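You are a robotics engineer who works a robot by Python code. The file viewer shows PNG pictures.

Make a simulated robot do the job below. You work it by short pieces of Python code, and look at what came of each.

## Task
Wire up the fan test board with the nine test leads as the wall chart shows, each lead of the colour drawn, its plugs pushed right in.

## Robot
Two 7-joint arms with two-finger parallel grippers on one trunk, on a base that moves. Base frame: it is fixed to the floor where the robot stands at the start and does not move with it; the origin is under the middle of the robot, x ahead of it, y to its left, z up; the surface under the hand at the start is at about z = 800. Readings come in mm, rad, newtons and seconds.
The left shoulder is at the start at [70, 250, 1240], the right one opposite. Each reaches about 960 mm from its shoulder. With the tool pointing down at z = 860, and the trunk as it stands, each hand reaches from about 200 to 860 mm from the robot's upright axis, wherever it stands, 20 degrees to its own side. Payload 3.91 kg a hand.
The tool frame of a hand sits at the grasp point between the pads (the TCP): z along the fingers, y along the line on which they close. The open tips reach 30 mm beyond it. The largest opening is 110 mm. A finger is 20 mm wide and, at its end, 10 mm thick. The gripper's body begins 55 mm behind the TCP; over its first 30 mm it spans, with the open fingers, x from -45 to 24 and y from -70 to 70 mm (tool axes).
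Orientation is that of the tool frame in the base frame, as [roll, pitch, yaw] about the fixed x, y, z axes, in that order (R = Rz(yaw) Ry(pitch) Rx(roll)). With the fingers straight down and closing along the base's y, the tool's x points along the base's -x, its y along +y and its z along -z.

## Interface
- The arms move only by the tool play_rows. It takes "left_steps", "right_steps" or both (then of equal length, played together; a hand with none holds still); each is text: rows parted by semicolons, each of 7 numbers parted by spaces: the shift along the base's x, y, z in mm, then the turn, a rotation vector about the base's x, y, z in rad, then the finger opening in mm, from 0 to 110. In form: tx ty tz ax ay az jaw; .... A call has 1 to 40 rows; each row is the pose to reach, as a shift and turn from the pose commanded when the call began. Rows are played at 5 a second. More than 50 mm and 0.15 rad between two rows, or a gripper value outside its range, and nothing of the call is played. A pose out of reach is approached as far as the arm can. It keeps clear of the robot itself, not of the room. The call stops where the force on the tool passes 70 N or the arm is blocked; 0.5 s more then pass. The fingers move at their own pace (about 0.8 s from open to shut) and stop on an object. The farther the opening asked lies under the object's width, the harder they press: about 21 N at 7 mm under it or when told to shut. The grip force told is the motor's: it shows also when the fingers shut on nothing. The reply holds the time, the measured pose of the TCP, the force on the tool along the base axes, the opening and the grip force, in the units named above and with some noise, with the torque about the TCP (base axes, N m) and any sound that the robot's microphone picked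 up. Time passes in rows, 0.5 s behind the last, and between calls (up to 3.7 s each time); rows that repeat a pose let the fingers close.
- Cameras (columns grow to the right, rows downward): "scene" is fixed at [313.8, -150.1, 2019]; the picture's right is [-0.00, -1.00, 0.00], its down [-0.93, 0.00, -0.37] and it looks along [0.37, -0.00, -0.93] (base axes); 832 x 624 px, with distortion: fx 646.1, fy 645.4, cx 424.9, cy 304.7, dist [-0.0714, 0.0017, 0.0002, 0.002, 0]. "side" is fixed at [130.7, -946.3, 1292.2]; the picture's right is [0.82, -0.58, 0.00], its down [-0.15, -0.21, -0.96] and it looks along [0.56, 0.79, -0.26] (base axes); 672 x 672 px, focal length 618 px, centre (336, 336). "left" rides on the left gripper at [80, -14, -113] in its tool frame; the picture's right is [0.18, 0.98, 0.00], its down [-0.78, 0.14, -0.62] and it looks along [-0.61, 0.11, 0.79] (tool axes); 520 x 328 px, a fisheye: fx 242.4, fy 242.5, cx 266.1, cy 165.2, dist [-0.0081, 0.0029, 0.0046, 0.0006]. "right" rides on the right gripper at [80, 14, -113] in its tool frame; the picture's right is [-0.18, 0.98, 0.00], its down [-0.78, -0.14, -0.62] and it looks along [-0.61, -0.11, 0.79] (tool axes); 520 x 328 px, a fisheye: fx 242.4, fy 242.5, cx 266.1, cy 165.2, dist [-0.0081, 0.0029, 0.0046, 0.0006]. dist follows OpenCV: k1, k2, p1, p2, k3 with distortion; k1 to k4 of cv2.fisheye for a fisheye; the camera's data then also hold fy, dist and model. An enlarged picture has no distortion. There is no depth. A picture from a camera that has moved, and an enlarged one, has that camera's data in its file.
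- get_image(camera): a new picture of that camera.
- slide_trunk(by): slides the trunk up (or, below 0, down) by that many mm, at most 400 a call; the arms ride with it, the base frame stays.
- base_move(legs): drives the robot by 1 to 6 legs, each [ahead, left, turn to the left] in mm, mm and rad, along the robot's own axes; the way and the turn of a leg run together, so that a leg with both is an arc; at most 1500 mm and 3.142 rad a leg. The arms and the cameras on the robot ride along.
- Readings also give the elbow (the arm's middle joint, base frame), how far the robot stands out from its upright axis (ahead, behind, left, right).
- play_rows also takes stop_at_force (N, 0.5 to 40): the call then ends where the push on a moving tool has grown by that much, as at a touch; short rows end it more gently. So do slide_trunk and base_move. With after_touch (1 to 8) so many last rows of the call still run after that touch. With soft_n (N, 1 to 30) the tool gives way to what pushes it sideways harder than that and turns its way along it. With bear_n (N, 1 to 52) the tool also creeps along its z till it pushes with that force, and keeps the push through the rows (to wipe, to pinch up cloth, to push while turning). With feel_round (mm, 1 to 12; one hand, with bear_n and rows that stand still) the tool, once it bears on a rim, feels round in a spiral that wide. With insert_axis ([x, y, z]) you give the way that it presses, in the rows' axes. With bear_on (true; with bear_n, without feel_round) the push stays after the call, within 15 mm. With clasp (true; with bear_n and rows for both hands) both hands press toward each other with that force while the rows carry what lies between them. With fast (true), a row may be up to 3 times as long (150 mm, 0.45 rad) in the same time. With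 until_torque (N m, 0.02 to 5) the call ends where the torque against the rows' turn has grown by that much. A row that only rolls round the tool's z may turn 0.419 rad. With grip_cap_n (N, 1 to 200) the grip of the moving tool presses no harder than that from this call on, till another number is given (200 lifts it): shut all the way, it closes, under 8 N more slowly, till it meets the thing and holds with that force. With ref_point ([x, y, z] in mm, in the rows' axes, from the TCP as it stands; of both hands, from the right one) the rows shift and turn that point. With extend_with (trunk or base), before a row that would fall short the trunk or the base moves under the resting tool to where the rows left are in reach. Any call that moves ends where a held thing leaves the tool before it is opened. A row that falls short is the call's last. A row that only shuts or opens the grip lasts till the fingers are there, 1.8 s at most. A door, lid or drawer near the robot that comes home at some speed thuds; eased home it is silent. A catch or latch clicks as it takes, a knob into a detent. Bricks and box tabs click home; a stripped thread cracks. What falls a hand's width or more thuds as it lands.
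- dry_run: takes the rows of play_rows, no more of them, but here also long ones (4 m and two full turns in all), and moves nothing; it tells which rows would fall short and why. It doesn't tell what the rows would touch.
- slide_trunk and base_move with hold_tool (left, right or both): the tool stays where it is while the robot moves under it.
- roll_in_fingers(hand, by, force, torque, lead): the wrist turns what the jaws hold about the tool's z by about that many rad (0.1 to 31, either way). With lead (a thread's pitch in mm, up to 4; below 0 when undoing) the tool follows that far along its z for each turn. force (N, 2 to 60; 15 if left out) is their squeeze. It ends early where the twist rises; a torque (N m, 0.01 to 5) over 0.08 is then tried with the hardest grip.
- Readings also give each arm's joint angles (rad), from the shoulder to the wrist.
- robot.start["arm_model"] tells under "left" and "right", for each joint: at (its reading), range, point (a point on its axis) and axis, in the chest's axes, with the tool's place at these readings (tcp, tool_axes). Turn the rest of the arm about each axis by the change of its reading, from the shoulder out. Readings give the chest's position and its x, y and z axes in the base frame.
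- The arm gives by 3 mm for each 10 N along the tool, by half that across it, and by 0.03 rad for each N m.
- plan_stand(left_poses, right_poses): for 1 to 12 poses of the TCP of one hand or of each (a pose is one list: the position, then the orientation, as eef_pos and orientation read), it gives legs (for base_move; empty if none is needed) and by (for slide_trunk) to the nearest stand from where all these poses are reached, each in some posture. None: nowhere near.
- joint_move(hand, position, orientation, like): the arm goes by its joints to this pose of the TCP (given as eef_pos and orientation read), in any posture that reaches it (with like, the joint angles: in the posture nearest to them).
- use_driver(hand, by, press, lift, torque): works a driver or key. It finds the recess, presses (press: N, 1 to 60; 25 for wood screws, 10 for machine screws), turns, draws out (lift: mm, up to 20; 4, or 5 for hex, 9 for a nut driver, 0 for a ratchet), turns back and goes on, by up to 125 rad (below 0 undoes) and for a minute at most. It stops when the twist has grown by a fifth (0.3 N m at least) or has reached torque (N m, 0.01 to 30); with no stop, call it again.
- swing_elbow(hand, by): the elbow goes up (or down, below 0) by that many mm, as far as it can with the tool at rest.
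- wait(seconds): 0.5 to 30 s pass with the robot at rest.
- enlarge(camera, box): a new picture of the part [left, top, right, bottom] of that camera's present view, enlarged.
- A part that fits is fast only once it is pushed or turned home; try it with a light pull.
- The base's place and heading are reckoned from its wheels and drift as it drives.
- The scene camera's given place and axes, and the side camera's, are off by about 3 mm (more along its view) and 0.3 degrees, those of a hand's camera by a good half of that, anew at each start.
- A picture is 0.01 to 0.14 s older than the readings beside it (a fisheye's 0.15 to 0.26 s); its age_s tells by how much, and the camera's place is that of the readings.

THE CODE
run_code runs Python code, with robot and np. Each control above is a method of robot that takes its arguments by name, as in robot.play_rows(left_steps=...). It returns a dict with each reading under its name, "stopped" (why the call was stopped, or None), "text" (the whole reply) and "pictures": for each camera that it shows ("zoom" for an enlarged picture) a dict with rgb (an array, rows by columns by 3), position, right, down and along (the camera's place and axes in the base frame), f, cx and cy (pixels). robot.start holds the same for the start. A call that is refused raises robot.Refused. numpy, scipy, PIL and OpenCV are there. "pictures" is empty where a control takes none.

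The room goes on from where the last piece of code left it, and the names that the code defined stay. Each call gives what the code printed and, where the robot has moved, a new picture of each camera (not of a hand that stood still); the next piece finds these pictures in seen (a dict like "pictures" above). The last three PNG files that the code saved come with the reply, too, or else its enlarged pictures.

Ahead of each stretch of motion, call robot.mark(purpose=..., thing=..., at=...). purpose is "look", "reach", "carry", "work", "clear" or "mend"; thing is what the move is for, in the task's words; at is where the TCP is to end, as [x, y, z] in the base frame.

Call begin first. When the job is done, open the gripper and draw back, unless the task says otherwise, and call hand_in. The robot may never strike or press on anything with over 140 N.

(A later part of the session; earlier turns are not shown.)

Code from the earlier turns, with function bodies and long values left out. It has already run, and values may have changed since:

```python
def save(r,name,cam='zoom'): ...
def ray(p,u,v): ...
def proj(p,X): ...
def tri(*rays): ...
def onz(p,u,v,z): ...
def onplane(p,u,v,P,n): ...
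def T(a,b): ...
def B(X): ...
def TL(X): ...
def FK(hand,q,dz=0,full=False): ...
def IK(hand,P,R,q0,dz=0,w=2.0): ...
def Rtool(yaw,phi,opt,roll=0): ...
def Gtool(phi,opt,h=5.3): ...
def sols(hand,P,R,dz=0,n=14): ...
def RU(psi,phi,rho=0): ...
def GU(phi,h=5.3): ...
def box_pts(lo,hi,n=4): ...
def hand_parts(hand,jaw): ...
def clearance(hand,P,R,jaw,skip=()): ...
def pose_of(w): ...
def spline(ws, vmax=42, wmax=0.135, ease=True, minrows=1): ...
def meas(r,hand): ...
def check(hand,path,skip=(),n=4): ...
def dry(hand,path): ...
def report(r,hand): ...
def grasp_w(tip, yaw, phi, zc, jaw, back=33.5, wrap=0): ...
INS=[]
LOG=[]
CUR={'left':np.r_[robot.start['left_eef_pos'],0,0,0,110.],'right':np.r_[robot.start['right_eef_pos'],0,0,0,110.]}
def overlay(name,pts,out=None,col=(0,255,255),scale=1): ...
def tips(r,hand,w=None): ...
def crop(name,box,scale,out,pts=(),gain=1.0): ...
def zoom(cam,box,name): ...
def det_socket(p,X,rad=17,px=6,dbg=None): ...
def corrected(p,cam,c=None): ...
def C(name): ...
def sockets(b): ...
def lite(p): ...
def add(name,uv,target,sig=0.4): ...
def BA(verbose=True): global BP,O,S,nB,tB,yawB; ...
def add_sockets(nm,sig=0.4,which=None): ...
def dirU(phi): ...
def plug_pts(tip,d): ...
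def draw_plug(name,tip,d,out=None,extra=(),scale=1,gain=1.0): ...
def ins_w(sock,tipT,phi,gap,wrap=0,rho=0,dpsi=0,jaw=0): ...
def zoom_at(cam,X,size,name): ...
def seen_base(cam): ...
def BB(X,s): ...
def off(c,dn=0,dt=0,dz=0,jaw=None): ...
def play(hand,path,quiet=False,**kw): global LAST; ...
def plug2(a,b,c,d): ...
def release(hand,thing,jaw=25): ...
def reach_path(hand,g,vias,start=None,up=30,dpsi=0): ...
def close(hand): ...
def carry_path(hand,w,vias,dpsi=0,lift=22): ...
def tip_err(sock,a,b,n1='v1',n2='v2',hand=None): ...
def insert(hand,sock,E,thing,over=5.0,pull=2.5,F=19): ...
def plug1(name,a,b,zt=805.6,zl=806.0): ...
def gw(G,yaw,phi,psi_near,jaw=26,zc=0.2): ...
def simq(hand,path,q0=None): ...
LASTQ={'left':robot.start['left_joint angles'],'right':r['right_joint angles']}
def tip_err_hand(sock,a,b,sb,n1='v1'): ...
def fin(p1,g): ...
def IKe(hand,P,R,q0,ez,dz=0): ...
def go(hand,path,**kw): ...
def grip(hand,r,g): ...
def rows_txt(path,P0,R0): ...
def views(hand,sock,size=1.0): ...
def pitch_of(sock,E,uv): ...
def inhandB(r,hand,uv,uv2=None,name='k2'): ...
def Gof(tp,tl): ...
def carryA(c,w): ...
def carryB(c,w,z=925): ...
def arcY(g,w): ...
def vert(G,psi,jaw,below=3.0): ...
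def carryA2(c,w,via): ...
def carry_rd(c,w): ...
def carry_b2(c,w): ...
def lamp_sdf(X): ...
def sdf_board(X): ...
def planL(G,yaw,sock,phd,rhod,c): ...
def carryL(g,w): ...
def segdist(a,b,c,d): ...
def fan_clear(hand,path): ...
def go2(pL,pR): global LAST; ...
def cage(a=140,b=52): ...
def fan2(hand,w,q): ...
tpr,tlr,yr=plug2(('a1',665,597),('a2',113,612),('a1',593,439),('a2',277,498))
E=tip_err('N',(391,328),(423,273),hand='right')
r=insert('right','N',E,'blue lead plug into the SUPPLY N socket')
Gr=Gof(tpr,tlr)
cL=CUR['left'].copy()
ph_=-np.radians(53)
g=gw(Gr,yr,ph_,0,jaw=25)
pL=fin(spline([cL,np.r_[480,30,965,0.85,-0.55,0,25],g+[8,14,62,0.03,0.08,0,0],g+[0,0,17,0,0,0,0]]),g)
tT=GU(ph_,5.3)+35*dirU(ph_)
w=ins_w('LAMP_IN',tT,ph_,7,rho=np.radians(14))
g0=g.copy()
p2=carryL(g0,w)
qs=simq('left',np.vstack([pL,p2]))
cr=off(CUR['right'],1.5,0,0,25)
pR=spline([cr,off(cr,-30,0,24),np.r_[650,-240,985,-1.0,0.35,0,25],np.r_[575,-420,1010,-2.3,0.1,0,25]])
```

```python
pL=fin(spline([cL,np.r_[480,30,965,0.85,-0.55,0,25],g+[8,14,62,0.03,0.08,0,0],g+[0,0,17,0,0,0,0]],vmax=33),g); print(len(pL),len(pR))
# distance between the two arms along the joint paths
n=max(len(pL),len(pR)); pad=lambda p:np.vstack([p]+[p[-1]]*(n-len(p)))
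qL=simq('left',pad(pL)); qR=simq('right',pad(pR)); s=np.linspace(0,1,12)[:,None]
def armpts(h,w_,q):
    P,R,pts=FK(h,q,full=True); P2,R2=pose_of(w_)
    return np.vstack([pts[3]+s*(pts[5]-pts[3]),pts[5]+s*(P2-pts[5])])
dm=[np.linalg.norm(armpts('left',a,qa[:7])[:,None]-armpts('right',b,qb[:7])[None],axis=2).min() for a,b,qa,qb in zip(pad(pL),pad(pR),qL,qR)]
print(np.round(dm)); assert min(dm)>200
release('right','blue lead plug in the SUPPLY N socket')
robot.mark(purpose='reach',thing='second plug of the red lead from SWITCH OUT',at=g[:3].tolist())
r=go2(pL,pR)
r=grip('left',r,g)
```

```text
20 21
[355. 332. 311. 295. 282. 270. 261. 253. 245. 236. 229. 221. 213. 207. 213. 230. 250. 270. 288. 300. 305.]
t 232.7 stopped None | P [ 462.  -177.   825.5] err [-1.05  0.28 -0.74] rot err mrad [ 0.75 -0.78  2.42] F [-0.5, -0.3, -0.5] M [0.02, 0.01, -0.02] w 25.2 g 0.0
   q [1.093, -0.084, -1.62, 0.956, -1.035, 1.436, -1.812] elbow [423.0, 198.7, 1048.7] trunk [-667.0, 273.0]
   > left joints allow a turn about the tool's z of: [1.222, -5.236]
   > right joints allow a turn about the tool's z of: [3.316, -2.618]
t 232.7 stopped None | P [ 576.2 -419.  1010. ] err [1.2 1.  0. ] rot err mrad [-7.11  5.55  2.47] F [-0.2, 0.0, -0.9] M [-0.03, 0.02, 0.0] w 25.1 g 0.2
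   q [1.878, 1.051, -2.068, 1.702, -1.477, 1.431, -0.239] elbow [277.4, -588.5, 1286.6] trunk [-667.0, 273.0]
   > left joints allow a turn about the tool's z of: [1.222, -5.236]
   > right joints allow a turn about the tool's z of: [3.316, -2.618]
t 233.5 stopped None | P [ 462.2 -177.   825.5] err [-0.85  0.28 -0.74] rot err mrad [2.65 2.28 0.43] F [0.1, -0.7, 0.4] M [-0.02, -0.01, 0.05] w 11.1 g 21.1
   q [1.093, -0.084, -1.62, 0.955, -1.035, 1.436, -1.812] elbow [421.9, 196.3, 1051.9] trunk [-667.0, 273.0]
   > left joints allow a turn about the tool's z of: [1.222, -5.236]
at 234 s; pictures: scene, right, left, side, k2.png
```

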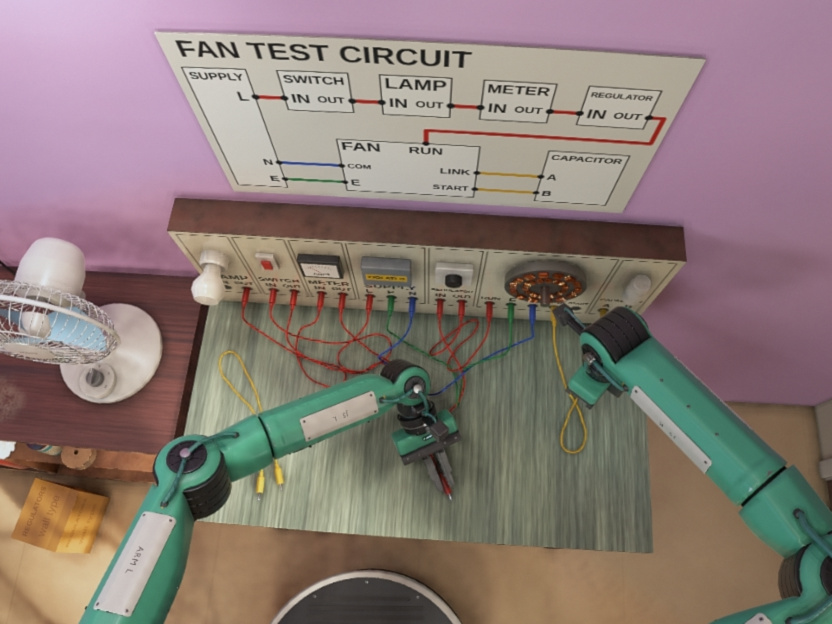

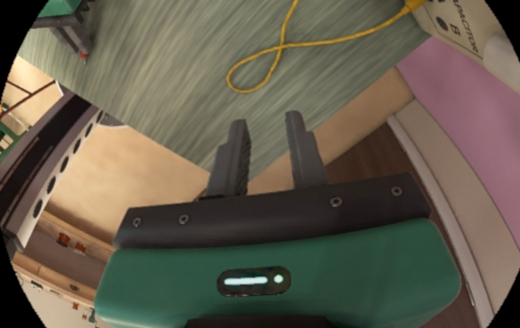

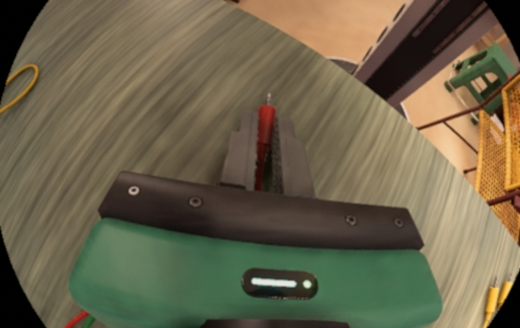

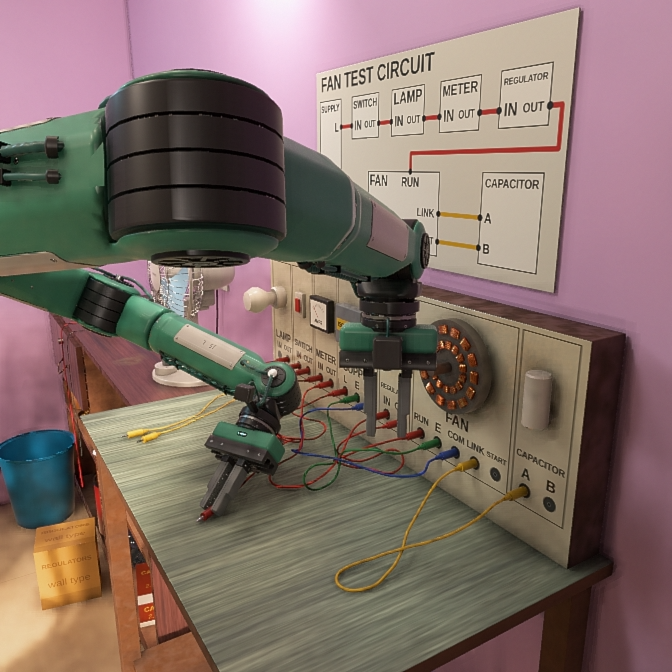

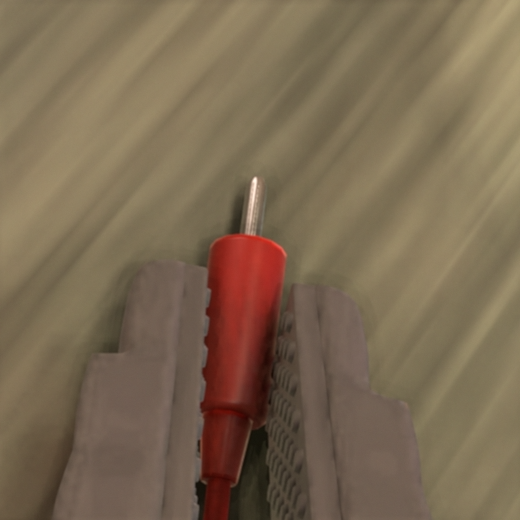

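```python
t_=inhandB(r,'left',(256,178),(219,480)); print(tT)
tipT=t_.copy(); tipT[1]=0.3
assert np.linalg.norm(tipT-tT)<4
w=ins_w('LAMP_IN',tipT,ph_,7.5,rho=np.radians(14)); p2=carryL(CUR['left'].copy(),w); check('left',p2)
robot.mark(purpose='carry',thing='red lead plug to the LAMP IN socket',at=w[:3].tolist())
r=go('left',p2); views('left','LAMP_IN')
```

```text
tipT [15.39 -1.04 53.57]
yaw in hand (tool y) 0.061520526946129174 len 51.61232190107632
[15.3   0.   54.76]
clear: [(14.6, 'fing', 'table', 0), (24.3, 'fing', 'plug LAMP_OUT', 25), (29.6, 'fing', 'face', 25), (32.8, 'body', 'lamp', 25)]
t 239.3 stopped None | P [749.3 246.6 893.9] err [0.52 1.94 0.31] rot err mrad [0.58 0.74 3.29] F [0.4, 0.5, 0.2] M [0.0, 0.03, 0.0] w 11.1 g 20.7
   q [1.203, 0.81, -1.62, 1.578, -2.74, 0.593, 1.471] elbow [339.9, 528.4, 1127.4] trunk [-667.0, 273.0]
   > left joints allow a turn about the tool's z of: [4.887, -2.967]
at 239 s; pictures: scene, left, side, v1.png, v2.png, v3.png
```

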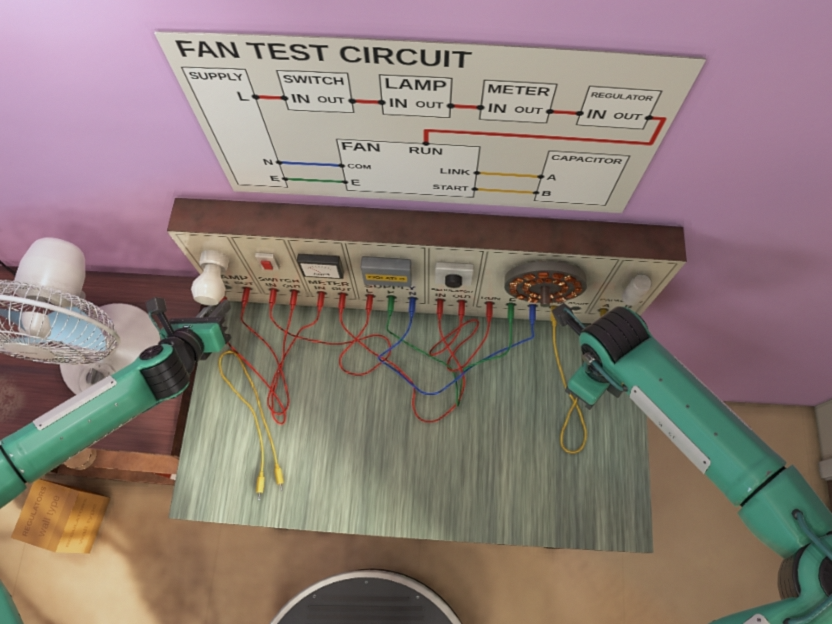

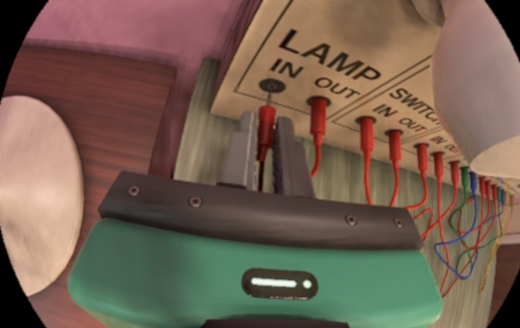

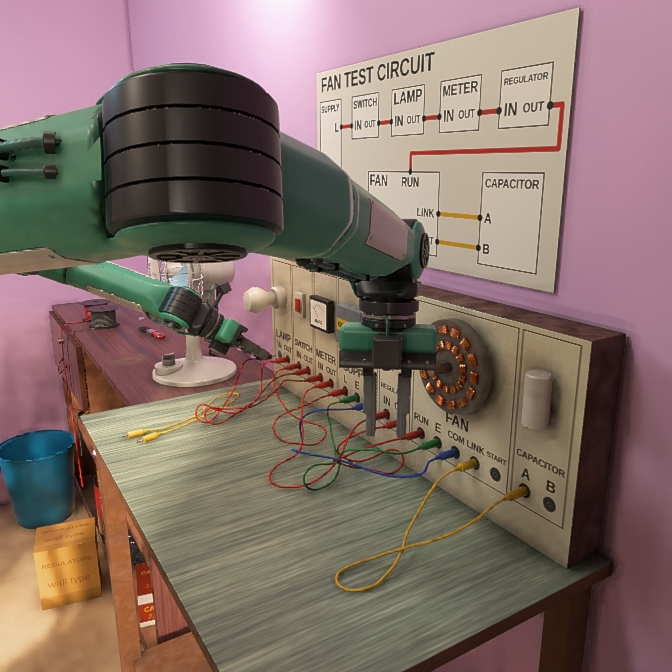

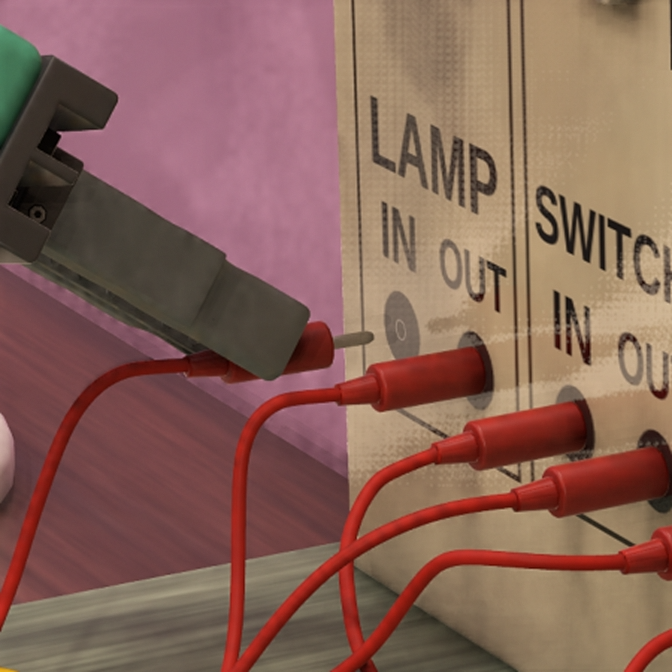

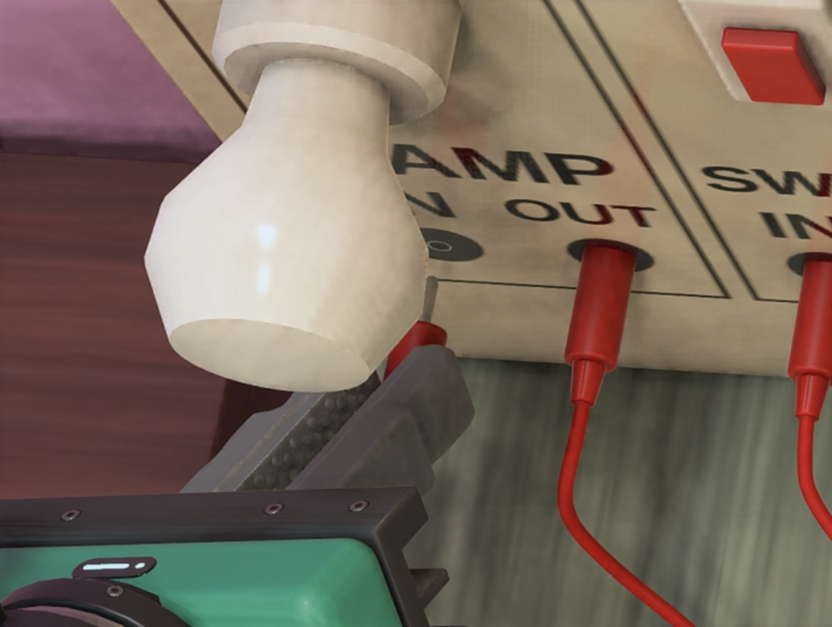

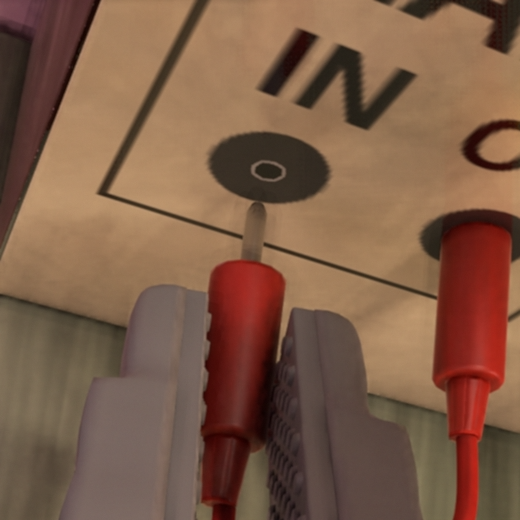

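```python
E1=tip_err('LAMP_IN',(373,336),(433,278),hand='left'); E2=tip_err_hand('LAMP_IN',(373,336),(257,204),(268,171))
E=(E1+E2)/2
assert np.abs(E1-E2).max()<1.5 and abs(E[1])<3 and abs(E[2])<3 and -11<E[0]<-4
r=insert('left','LAMP_IN',E,'red lead plug into the LAMP IN socket'); LASTQ['left']=r['left_joint angles']; print(INS)
zoom('scene',[190,335,330,510],'a1')
```

```text
tip vs socket (n,t,z) [-8.26 -0.04 -0.53] res 0.22
 tip in commanded tool [14.51  0.21 53.27] assumed [15.39  0.3  53.57]
by hand cam [-6.93  1.22 -0.63] res 0.58 du [ 11.99 -15.87]
t 242.3 stopped None | P [770.  244.2 894.9] err [2.2  1.39 0.73] rot err mrad [-0.15  3.65  2.28] F [3.6, 0.3, -1.7] M [0.05, 0.02, 0.03] w 11.1 g 21.0
   q [1.223, 0.77, -1.634, 1.504, -2.698, 0.565, 1.442] elbow [351.9, 514.1, 1126.9] trunk [-667.0, 273.0]
   > left joints allow a turn about the tool's z of: [4.887, -2.967]
   > heard: snap
advance 21.202648709575815 home 21.597359995846148
['REG_OUT', 'RUN', 'SW_IN', 'L', 'FE', 'REG_IN', 'E', 'MET_OUT', 'LINK', 'A', 'MET_IN', 'SW_OUT', 'COM', 'LAMP_OUT', 'N', 'LAMP_IN']
at 242 s; pictures: scene, left, side, v1.png, v2.png, a1.png
```

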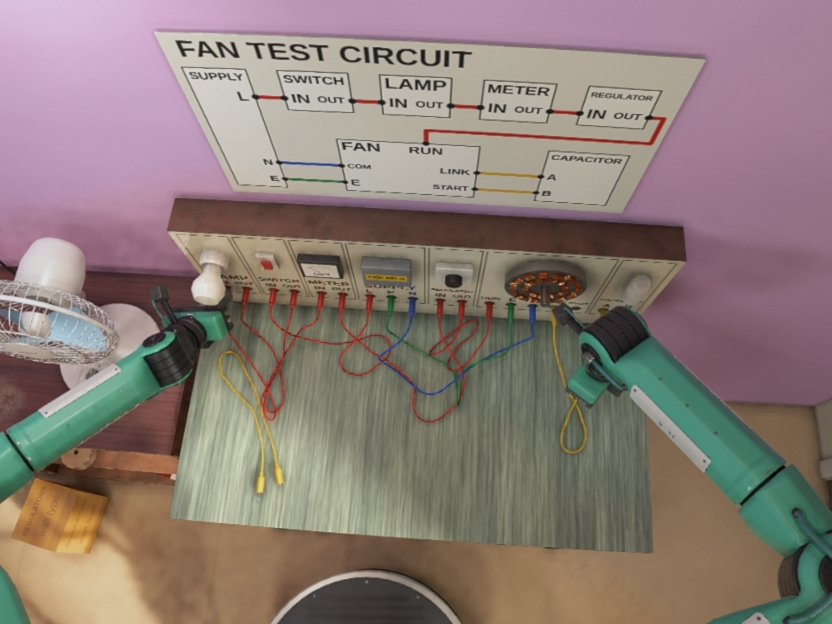

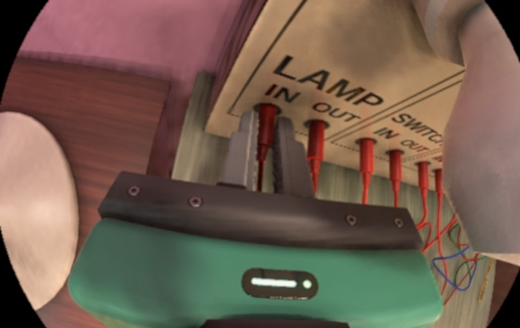

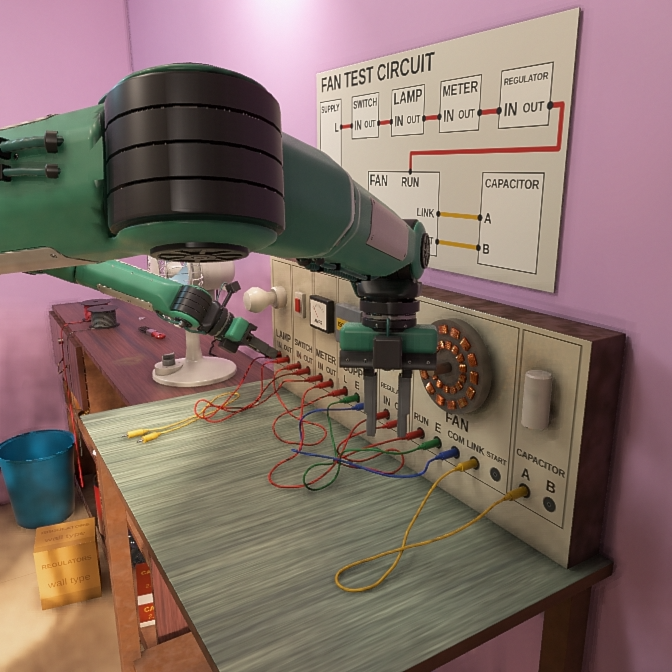

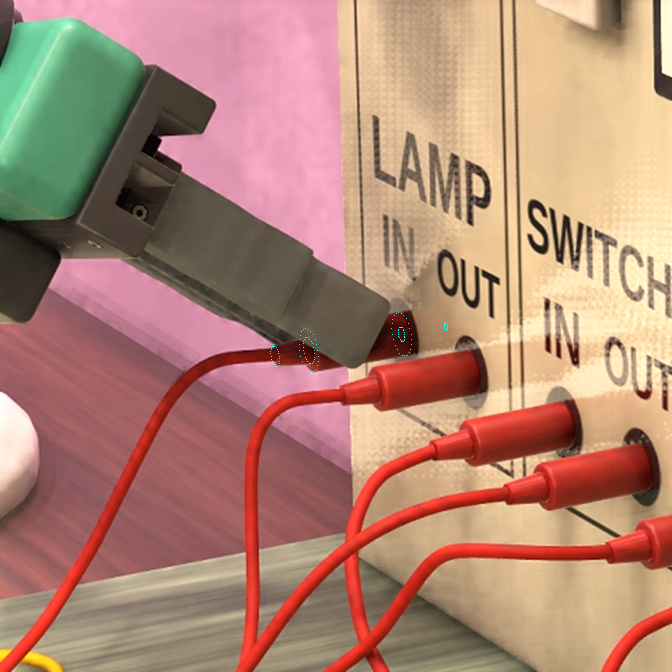

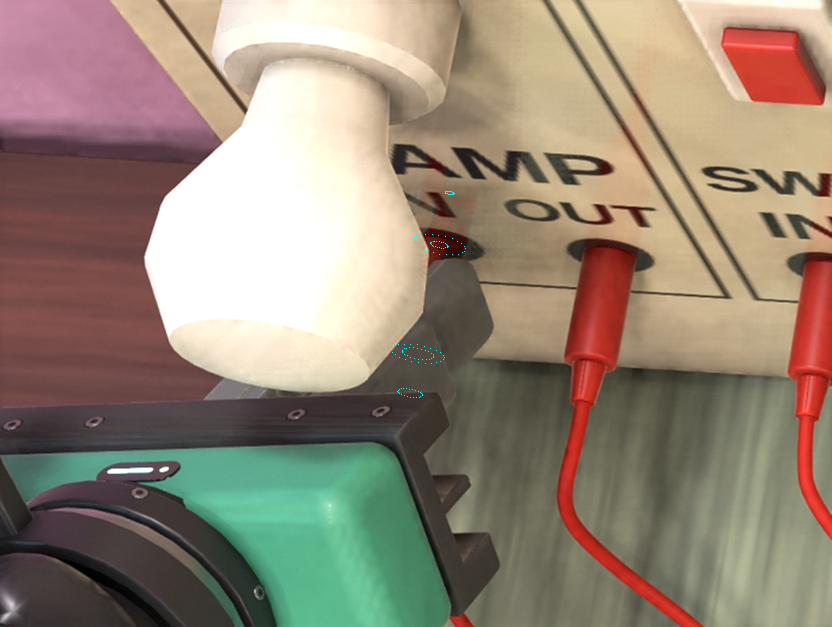

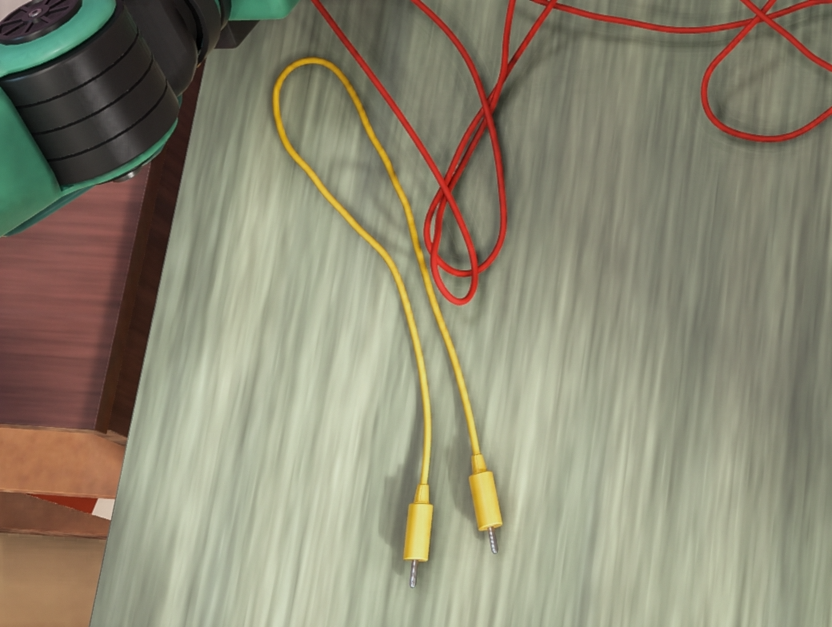

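```python
zoom('scene',[235,450,305,503],'a1'); zoom('side',[118,405,178,465],'a2')
for sock in ('START','B'):
    for phd in (41,-47,-52):
        ph=np.radians(phd); tt=GU(ph,5.3)+34*dirU(ph); w_=ins_w(sock,tt,ph,-14,wrap=-1 if phd<0 else 0); w_[6]=25
        print(sock,phd,np.round(w_,2),end=' '); check('right',np.array([w_,w_]),skip=(sock,))
print('edge',[np.round(onz(corrected(seen['scene'],'scene'),u,v,800)) for u,v in ((171,518),(410,535),(652,551))])
```

```text
START 41 [ 731.35 -434.38  898.21   -0.07    0.72    0.     25.  ] clear: [(4.9, 'fing', 'face', 0), (12.5, 'fing', 'plug LINK', 0), (14.5, 'box', 'stator', 0), (21.6, 'body', 'stator', 0)]
START -47 [ 728.37 -434.18  896.78   -3.21   -0.82    0.     25.  ] clear: [(6.4, 'fing', 'face', 0), (12.6, 'fing', 'plug LINK', 0), (18.6, 'cam', 'stator', 0), (24.3, 'fing', 'plug A', 0)]
START -52 [ 726.01 -434.02  895.36   -3.21   -0.91    0.     25.  ] clear: [(7.7, 'fing', 'face', 0), (12.5, 'fing', 'plug LINK', 0), (24.3, 'fing', 'plug A', 0), (32.0, 'cam', 'stator', 0)]
B 41 [ 725.16 -527.9   898.21   -0.07    0.72    0.     25.  ] clear: [(4.9, 'fing', 'face', 0), (9.0, 'box', 'cap', 0), (12.5, 'fing', 'plug A', 0), (27.5, 'body', 'cap', 0)]
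B -47 [ 722.19 -527.71  896.78   -3.21   -0.82    0.     25.  ] clear: [(6.4, 'fing', 'face', 0), (8.8, 'cam', 'cap', 0), (12.6, 'fing', 'plug A', 0), (36.7, 'body', 'cap', 0)]
B -52 [ 719.83 -527.55  895.36   -3.21   -0.91    0.     25.  ] clear: [(7.7, 'fing', 'face', 0), (12.5, 'fing', 'plug A', 0), (24.3, 'cam', 'cap', 0), (44.3, 'body', 'cap', 0)]
edge [array([381., 314., 800.]), array([ 357., -123.,  800.]), array([ 326., -555.,  800.])]
at 242 s; pictures: a1.png, a2.png
```

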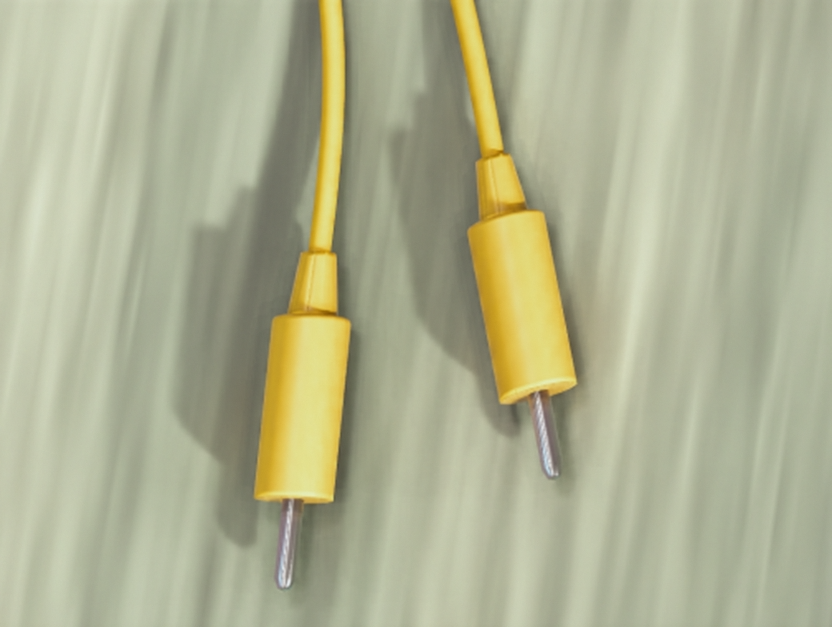

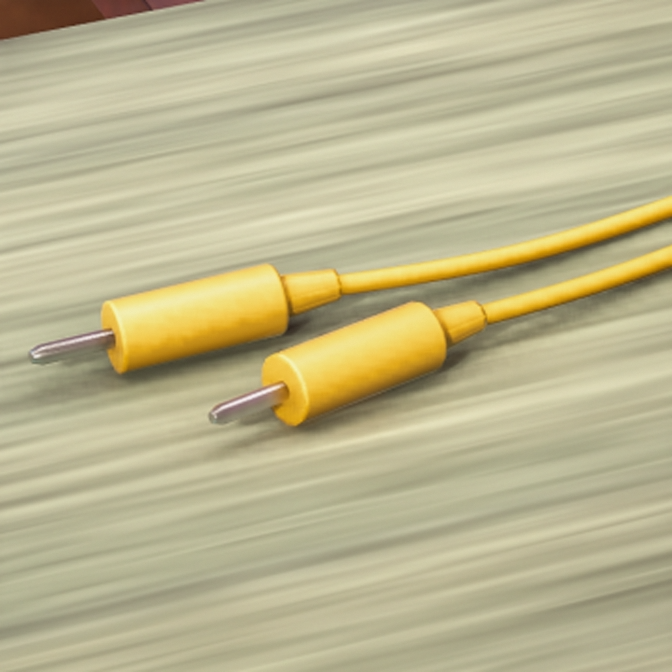

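```python
tp2,tl2,y2=plug2(('a1',552,477),('a2',210,416),('a1',494,155),('a2',484,315))
tp1,tl1,y1=plug2(('a1',284,588),('a2',29,355),('a1',319,252),('a2',339,283))
phi=np.radians(44); c=CUR['right'].copy()
g=gw(Gof(tp2,tl2),y2,phi,-2.9); print('g',g)
pR=fin(spline([c,np.r_[520,-120,985,-2.65,0.35,0,26],g+[5,-14,62,0.03,-0.08,0,0],g+[0,0,17,0,0,0,0]]),g)
cl=off(CUR['left'],1.5,0,0,25); wL=np.r_[370,400,1050,2.0,-0.15,0,25]
pL=spline([cl,off(cl,-24,0,9),off(cl,-62,-5,26)+[0,0,0,-0.08,0.06,-0.03,0],np.r_[560,262,985,2.55,-0.50,0.08,25],wL])
print(len(pL),len(pR)); check('left',pL,skip=('LAMP_IN',)); check('right',pR)
n=max(len(pL),len(pR)); pad=lambda p:np.vstack([p]+[p[-1]]*(n-len(p)))
qL=simq('left',pad(pL)); qR=simq('right',pad(pR))
print([fan2('left',w_,q[:7]) for w_,q in zip(pL,qL)])
dm=[np.linalg.norm(armpts('left',a,qa[:7])[:,None]-armpts('right',b,qb[:7])[None],axis=2).min() for a,b,qa,qb in zip(pad(pL),pad(pR),qL,qR)]
print(np.round(dm)); print(np.round(qR[-1],2),np.round(qL[-1],2))
tipT=GU(phi,5.3)+34*dirU(phi)+[0,-0.5,0]; w=ins_w('B',tipT,phi,7.5); print('w',w)
def carryY(c,w): return spline([c,c+[0,-3,26,0.04,0,0,0],np.r_[455,0,905,-2.35,0.55,0,0],np.r_[455,-250,915,-1.65,0.45,0,0],np.r_[515,-470,922,-0.90,0.45,0,0],off(w,-70,8,16)+[0,0,0,-0.20,-0.12,0,0],off(w,-24,0,5)+[0,0,0,-0.05,-0.02,0,0],w])
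g0=g.copy(); g0[6]=0; p2=carryY(g0,w); print(len(p2)); check('right',p2)
print(np.round(simq('right',p2,qR[-1][:7])[::3],2))
```

```text
tip [431.61 112.1  805.97] tail [482.03 125.59 805.5 ] len 52.2 yaw -165.0 [0.26 0.2 ]
tip [414.66 152.82 806.21] tail [466.57 152.26 805.78] len 51.9 yaw 179.4 [0.33 0.02]
g [477.25 124.31 828.73  -2.88   0.77   0.    26.  ]
15 20
clear: [(5.4, 'fing', 'plug LAMP_IN', 0), (12.4, 'fing', 'plug LAMP_OUT', 0), (22.0, 'fing', 'face', 0), (23.9, 'body', 'lamp', 0)]
clear: [(0.2, 'fing', 'table', 19), (32.8, 'cam', 'table', 19), (50.2, 'body', 'table', 19), (69.4, 'cam', 'stator', 0)]
[(39, 54), (52, 46), (63, 40), (73, 43), (83, 48), (96, 56), (110, 67), (129, 82), (149, 102), (168, 118), (188, 138), (208, 158), (229, 179), (243, 194), (250, 202)]
[680. 648. 602. 558. 516. 475. 435. 398. 370. 351. 340. 335. 337. 334. 331. 333. 337. 341. 343. 343.]
[ 1.29 -0.27 -2.01  0.78 -0.97  1.68  0.73  0.  ] [ 1.84  1.64 -1.84  2.34 -1.52  1.45 -0.44  0.  ]
w [ 702.24 -525.89  897.53   -0.07    0.77    0.      0.  ]
26
clear: [(14.5, 'fing', 'table', 0), (24.5, 'fing', 'plug A', 25), (27.1, 'fing', 'face', 25), (35.9, 'box', 'cap', 25)]
[[ 1.31 -0.25 -2.    0.81 -0.96  1.69  0.74  0.03]
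 [ 1.5  -0.07 -2.01  1.29 -1.09  1.61  0.68  0.08]
 [ 1.62  0.17 -2.07  1.68 -1.32  1.53  0.47  0.05]
 [ 1.72  0.44 -2.19  1.95 -1.56  1.46  0.18  0.05]
 [ 1.84  0.72 -2.37  2.11 -1.84  1.38 -0.23  0.07]
 [ 1.99  1.01 -2.55  2.09 -2.08  1.22 -0.79  0.1 ]
 [ 2.01  1.16 -2.55  1.95 -2.17  1.01 -1.36  0.07]
 [ 1.96  1.13 -2.55  1.78 -2.29  0.71 -1.67  0.06]
 [ 1.8   1.03 -2.49  1.49 -2.44  0.32 -1.77  0.06]]
at 242 s; pictures: none, as the robot has not moved
```

```python
full=np.vstack([pR[1::2],p2,[off(w,12),off(w,26)]]); print(len(full))
print(robot.dry_run(right_steps=rows_txt(full,*pose_of(CUR['right'])))['text'])
we=off(w,21.5,0,0,25); check('right',np.array([we,we]),skip=('B',))
import re
for l in LOG:
    m=re.search(r'right_joint angles: (\[[^\]]*\])',l); p=re.search(r'right_eef_pos: (\[[^\]]*\])',l)
    if 'snap' in l: print(p and p.group(1), m and m.group(1))
print(LOG[-1][:1500])
```

```text
38
every row is in reach
clear: [(5.6, 'fing', 'face', 0), (12.1, 'fing', 'plug A', 0), (14.7, 'box', 'cap', 0), (32.4, 'body', 'cap', 0)]
[743.1, -216.7, 898.8] [1.349, 0.656, -1.791, 1.56, -2.604, 0.942, -1.693]
[740.9, -269.7, 898.9] [1.346, 0.759, -1.791, 1.585, -2.618, 0.874, -1.726]
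[764.6, 145.6, 898.0] [1.29, -0.187, -1.78, 0.888, -2.625, 1.093, 1.564]
[755.7, -40.9, 897.9] [1.255, 0.284, -1.642, 1.353, -2.639, 1.15, 1.463]
[736.4, -310.7, 898.3] [1.6, 0.766, -2.162, 1.6, -2.585, 0.717, -1.541]
[744.8, -176.7, 897.3] [1.482, 0.55, -1.99, 1.564, -2.613, 0.934, 1.653]
[754.1, -81.4, 898.8] [1.649, 0.251, -2.222, 1.412, -2.271, 0.853, -1.424]
[757.5, 10.9, 896.1] [1.581, 0.07, -2.175, 1.288, -2.372, 0.944, 1.819]
[733.7, -393.6, 896.7] [1.58, 0.92, -2.124, 1.571, -2.576, 0.595, 1.461]
[724.0, -486.0, 897.4] [1.449, 1.08, -1.941, 1.497, -2.482, 0.483, 1.175]
[762.9, 52.0, 897.7] [1.576, -0.028, -2.145, 1.152, -2.171, 0.935, -1.475]
[765.4, 104.8, 897.8] [1.553, -0.155, -2.145, 1.0, -2.107, 0.942, -1.52]
[731.3, -351.1, 896.1] [1.384, 0.916, -1.861, 1.62, -2.71, 0.731, 1.454]
[577.1, -420.2, 1008.8] [1.81, 1.169, -1.951, 1.785, -1.548, 1.302, 0.36]
[749.8, -123.5, 898.1] [1.653, 0.351, -2.218, 1.477, -2.339, 0.843, -1.421]
[576.0, -418.9, 1009.8] [1.901, 1.047, -2.096, 1.702, -1.464, 1.422, -0.243]
time: 242.3
left_eef_pos: [770.0, 244.2, 894.9]
left_orientation: [2.75, -0.883, 0.246]
left_force: [3.6, 0.3, -1.7]
left_moment: [0.05, 0.02, 0.03]
left_width: 11.1
left_grasp_force: 21.0
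left_joint angles: [1.223, 0.77, -1.634, 1.504, -2.698, 0.565, 1.442]
left_elbow: [351.9, 514.1, 1126.9]
right_eef_pos: [576.0, -418.9, 1009.8]
right_orientation: [-3.139, 0.111, 0.844]
right_force: [-0.7, 0.6, -0.3]
right_moment: [0.01, -0.05, 0.03]
right_width: 25.1
right_grasp_force: 0.0
right_joint angles: [1.901, 1.047, -2.096, 1.702, -1.464, 1.422, -0.243]
right_elbow: [278.8, -588.9, 1292.1]
left joints allow a turn about the tool's z of: [4.887, -2.967]
trunk travel left (down, up): [-667.0, 273.0]
robot x, y, heading: [0.1, 0.6, -0.004]
stands out: [800.0, 290.0, 589.0, 670.0]
chest position: [6.5, -0.5, 1231.6]
chest axes: [[1.0, -0.0004, -0.0048], [0.0004, 1.0, 0.0002], [0.0048, -0.0002, 1.0]]
heard: snap
at 242 s; pictures: scene, side
```

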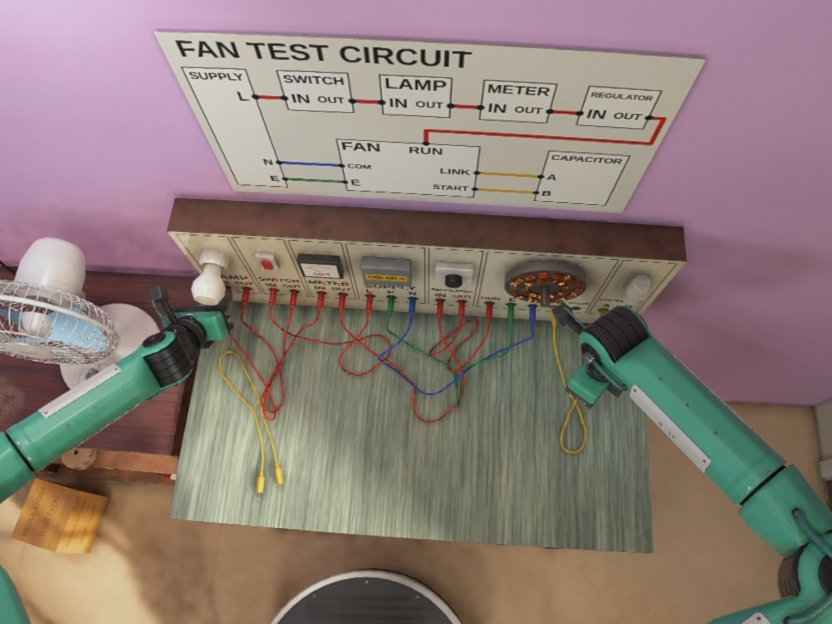

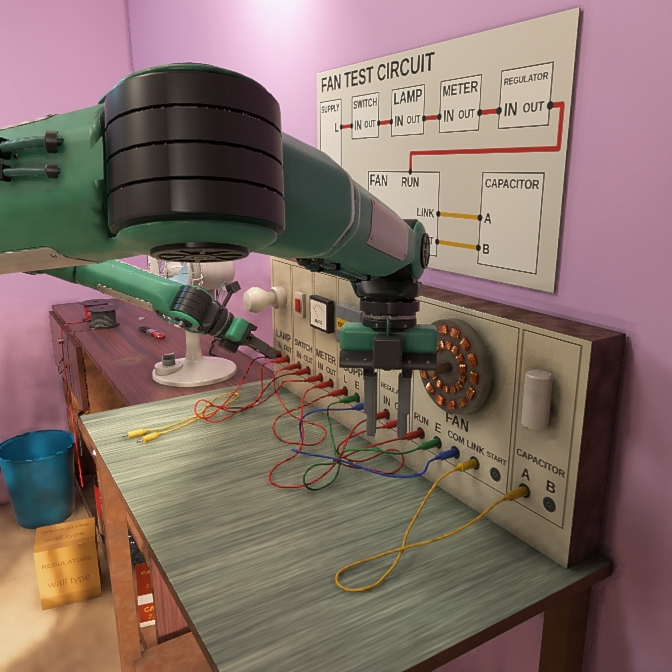

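```python
g=gw(Gof(tp2,tl2),y2,phi,-2.9,jaw=21)
pR=fin(spline([c,np.r_[520,-120,985,-2.65,0.35,0,21],g+[5,-14,62,0.03,-0.08,0,0],g+[0,0,17,0,0,0,0]]),g); pR[:,6]=21
pL=spline([cl,off(cl,-24,-1,9),off(cl,-62,-9,27)+[0,0,0,-0.08,0.06,-0.03,0],np.r_[560,256,985,2.55,-0.50,0.08,25],wL],vmax=34)
print(len(pL),len(pR)); check('left',pL,skip=('LAMP_IN',)); qL=simq('left',pL); f2=[fan2('left',w_,q[:7]) for w_,q in zip(pL,qL)]; print(f2)
release('left','red lead plug in the LAMP IN socket')
robot.mark(purpose='reach',thing='first plug of the last yellow lead',at=g[:3].tolist())
r=go2(pL,pR)
r=grip('right',r,g)
```

```text
17 20
clear: [(5.2, 'fing', 'plug LAMP_IN', 0), (11.6, 'fing', 'plug LAMP_OUT', 0), (19.6, 'fing', 'face', 0), (23.4, 'body', 'lamp', 0)]
[(38, 55), (50, 49), (62, 45), (71, 45), (81, 49), (92, 56), (106, 65), (122, 78), (139, 93), (155, 109), (171, 122), (186, 137), (202, 153), (218, 168), (234, 185), (245, 196), (250, 202)]
t 248.1 stopped None | P [ 369.8  401.3 1049.6] err [-0.2  1.3 -0.4] rot err mrad [-1.49  3.23  6.06] F [0.1, 0.5, -0.9] M [0.02, 0.01, -0.01] w 25.4 g 0.1
   q [1.897, 1.646, -1.847, 2.354, -1.492, 1.489, -0.424] elbow [61.5, 648.3, 1220.6] trunk [-667.0, 273.0]
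   > left joints allow a turn about the tool's z of: [2.443, -3.316]
   > right joints allow a turn about the tool's z of: [2.443, -3.84]
t 248.1 stopped None | P [477.  125.2 830.9] err [-0.25  0.89  2.17] rot err mrad [-3.44  8.46 -0.23] F [0.1, -0.6, -0.3] M [0.0, 0.0, -0.02] w 21.0 g 0.0
   q [1.321, -0.243, -2.016, 0.84, -0.937, 1.674, 0.757] elbow [439.5, -133.2, 1124.5] trunk [-667.0, 273.0]
   > left joints allow a turn about the tool's z of: [2.443, -3.316]
   > right joints allow a turn about the tool's z of: [2.443, -3.84]
t 248.8 stopped None | P [476.9 124.7 828.9] err [-0.35  0.39  0.17] rot err mrad [-3.12 10.61 -3.06] F [0.4, -0.8, 1.3] M [-0.05, -0.01, -0.04] w 11.5 g 20.8
   q [1.321, -0.243, -2.016, 0.841, -0.937, 1.674, 0.759] elbow [439.5, -133.2, 1124.5] trunk [-667.0, 273.0]
   > right joints allow a turn about the tool's z of: [2.443, -3.84]
at 249 s; pictures: scene, right, left, side, k2.png
```

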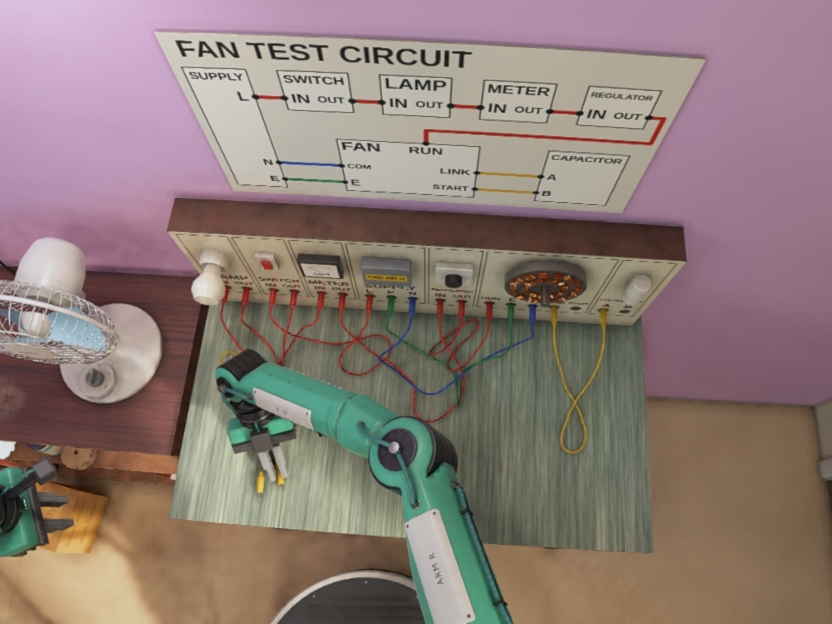

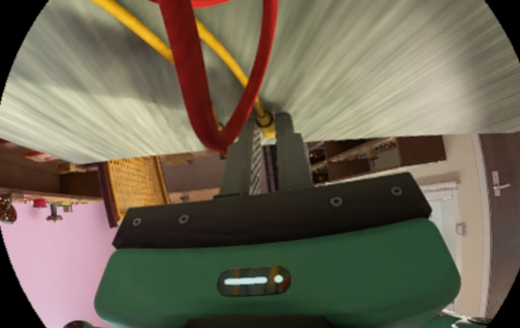

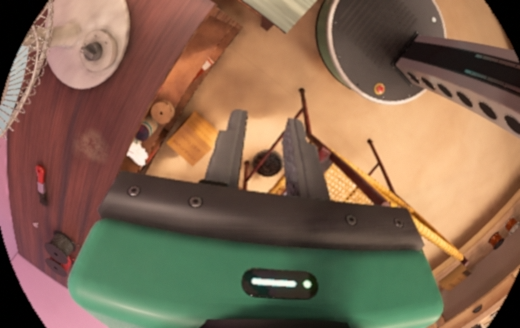

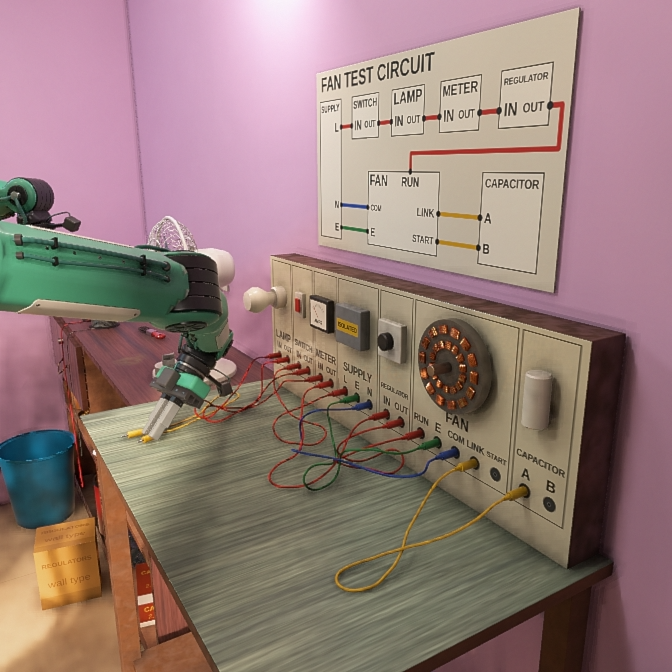

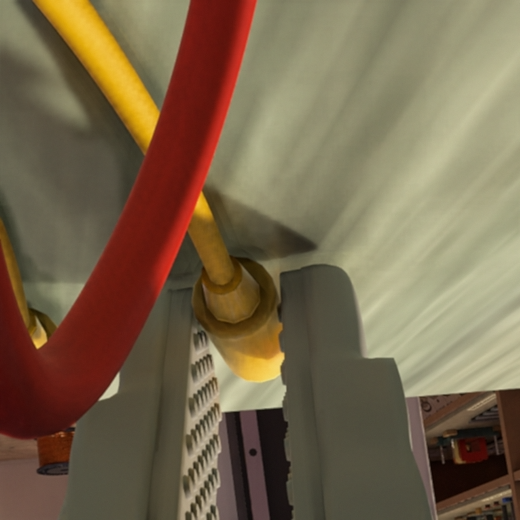

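```python
zoom('side',[140,345,260,465],'a2'); print(seen['right']['position'])
```

```text
[613.4 145.6 855.1]
at 249 s; pictures: a2.png
```

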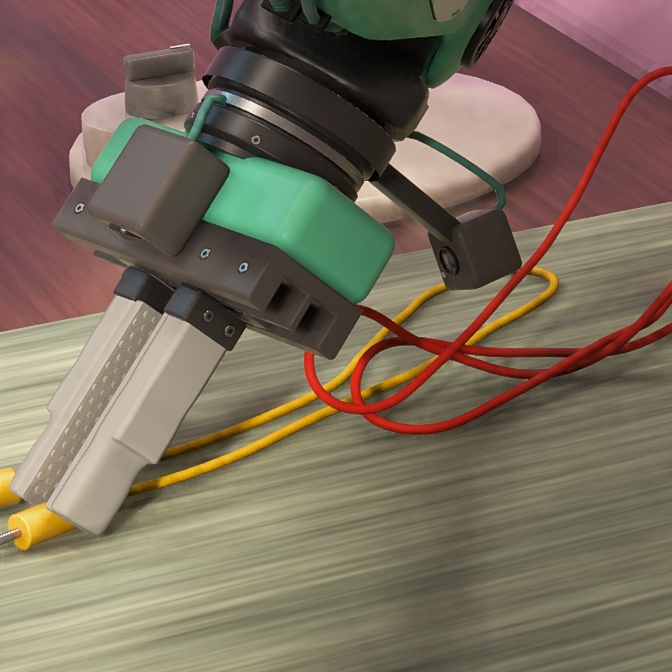

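```python
def carryY(c,w): return spline([c,c+[-4,-2,32,0.02,-0.08,0,0],np.r_[445,10,905,-2.40,0.50,0,0],np.r_[450,-250,912,-1.65,0.45,0,0],np.r_[515,-470,925,-0.90,0.45,0,0],off(w,-70,8,18)+[0,0,0,-0.20,-0.14,0,0],off(w,-24,0,5)+[0,0,0,-0.05,-0.02,0,0],w],vmax=38)
p2=carryY(CUR['right'].copy(),w); print(len(p2)); check('right',p2)
robot.mark(purpose='carry',thing='yellow lead plug to the CAPACITOR B socket',at=w[:3].tolist())
r=go('right',p2); views('right','B')
```

```text
27
clear: [(13.0, 'fing', 'table', 0), (24.5, 'fing', 'plug A', 26), (27.1, 'fing', 'face', 26), (35.9, 'box', 'cap', 26)]
t 255.3 stopped None | P [ 702.1 -525.4  896. ] err [-0.14  0.49 -1.53] rot err mrad [-0.69 -4.02 -0.98] F [-0.5, -0.7, -0.1] M [0.0, 0.03, -0.01] w 11.5 g 20.9
   q [1.58, 1.115, -2.126, 1.471, -2.288, 0.405, -2.103] elbow [262.3, -600.4, 1225.2] trunk [-667.0, 273.0]
   > right joints allow a turn about the tool's z of: [6.283, -1.222]
at 255 s; pictures: scene, right, side, v1.png, v2.png, v3.png
```

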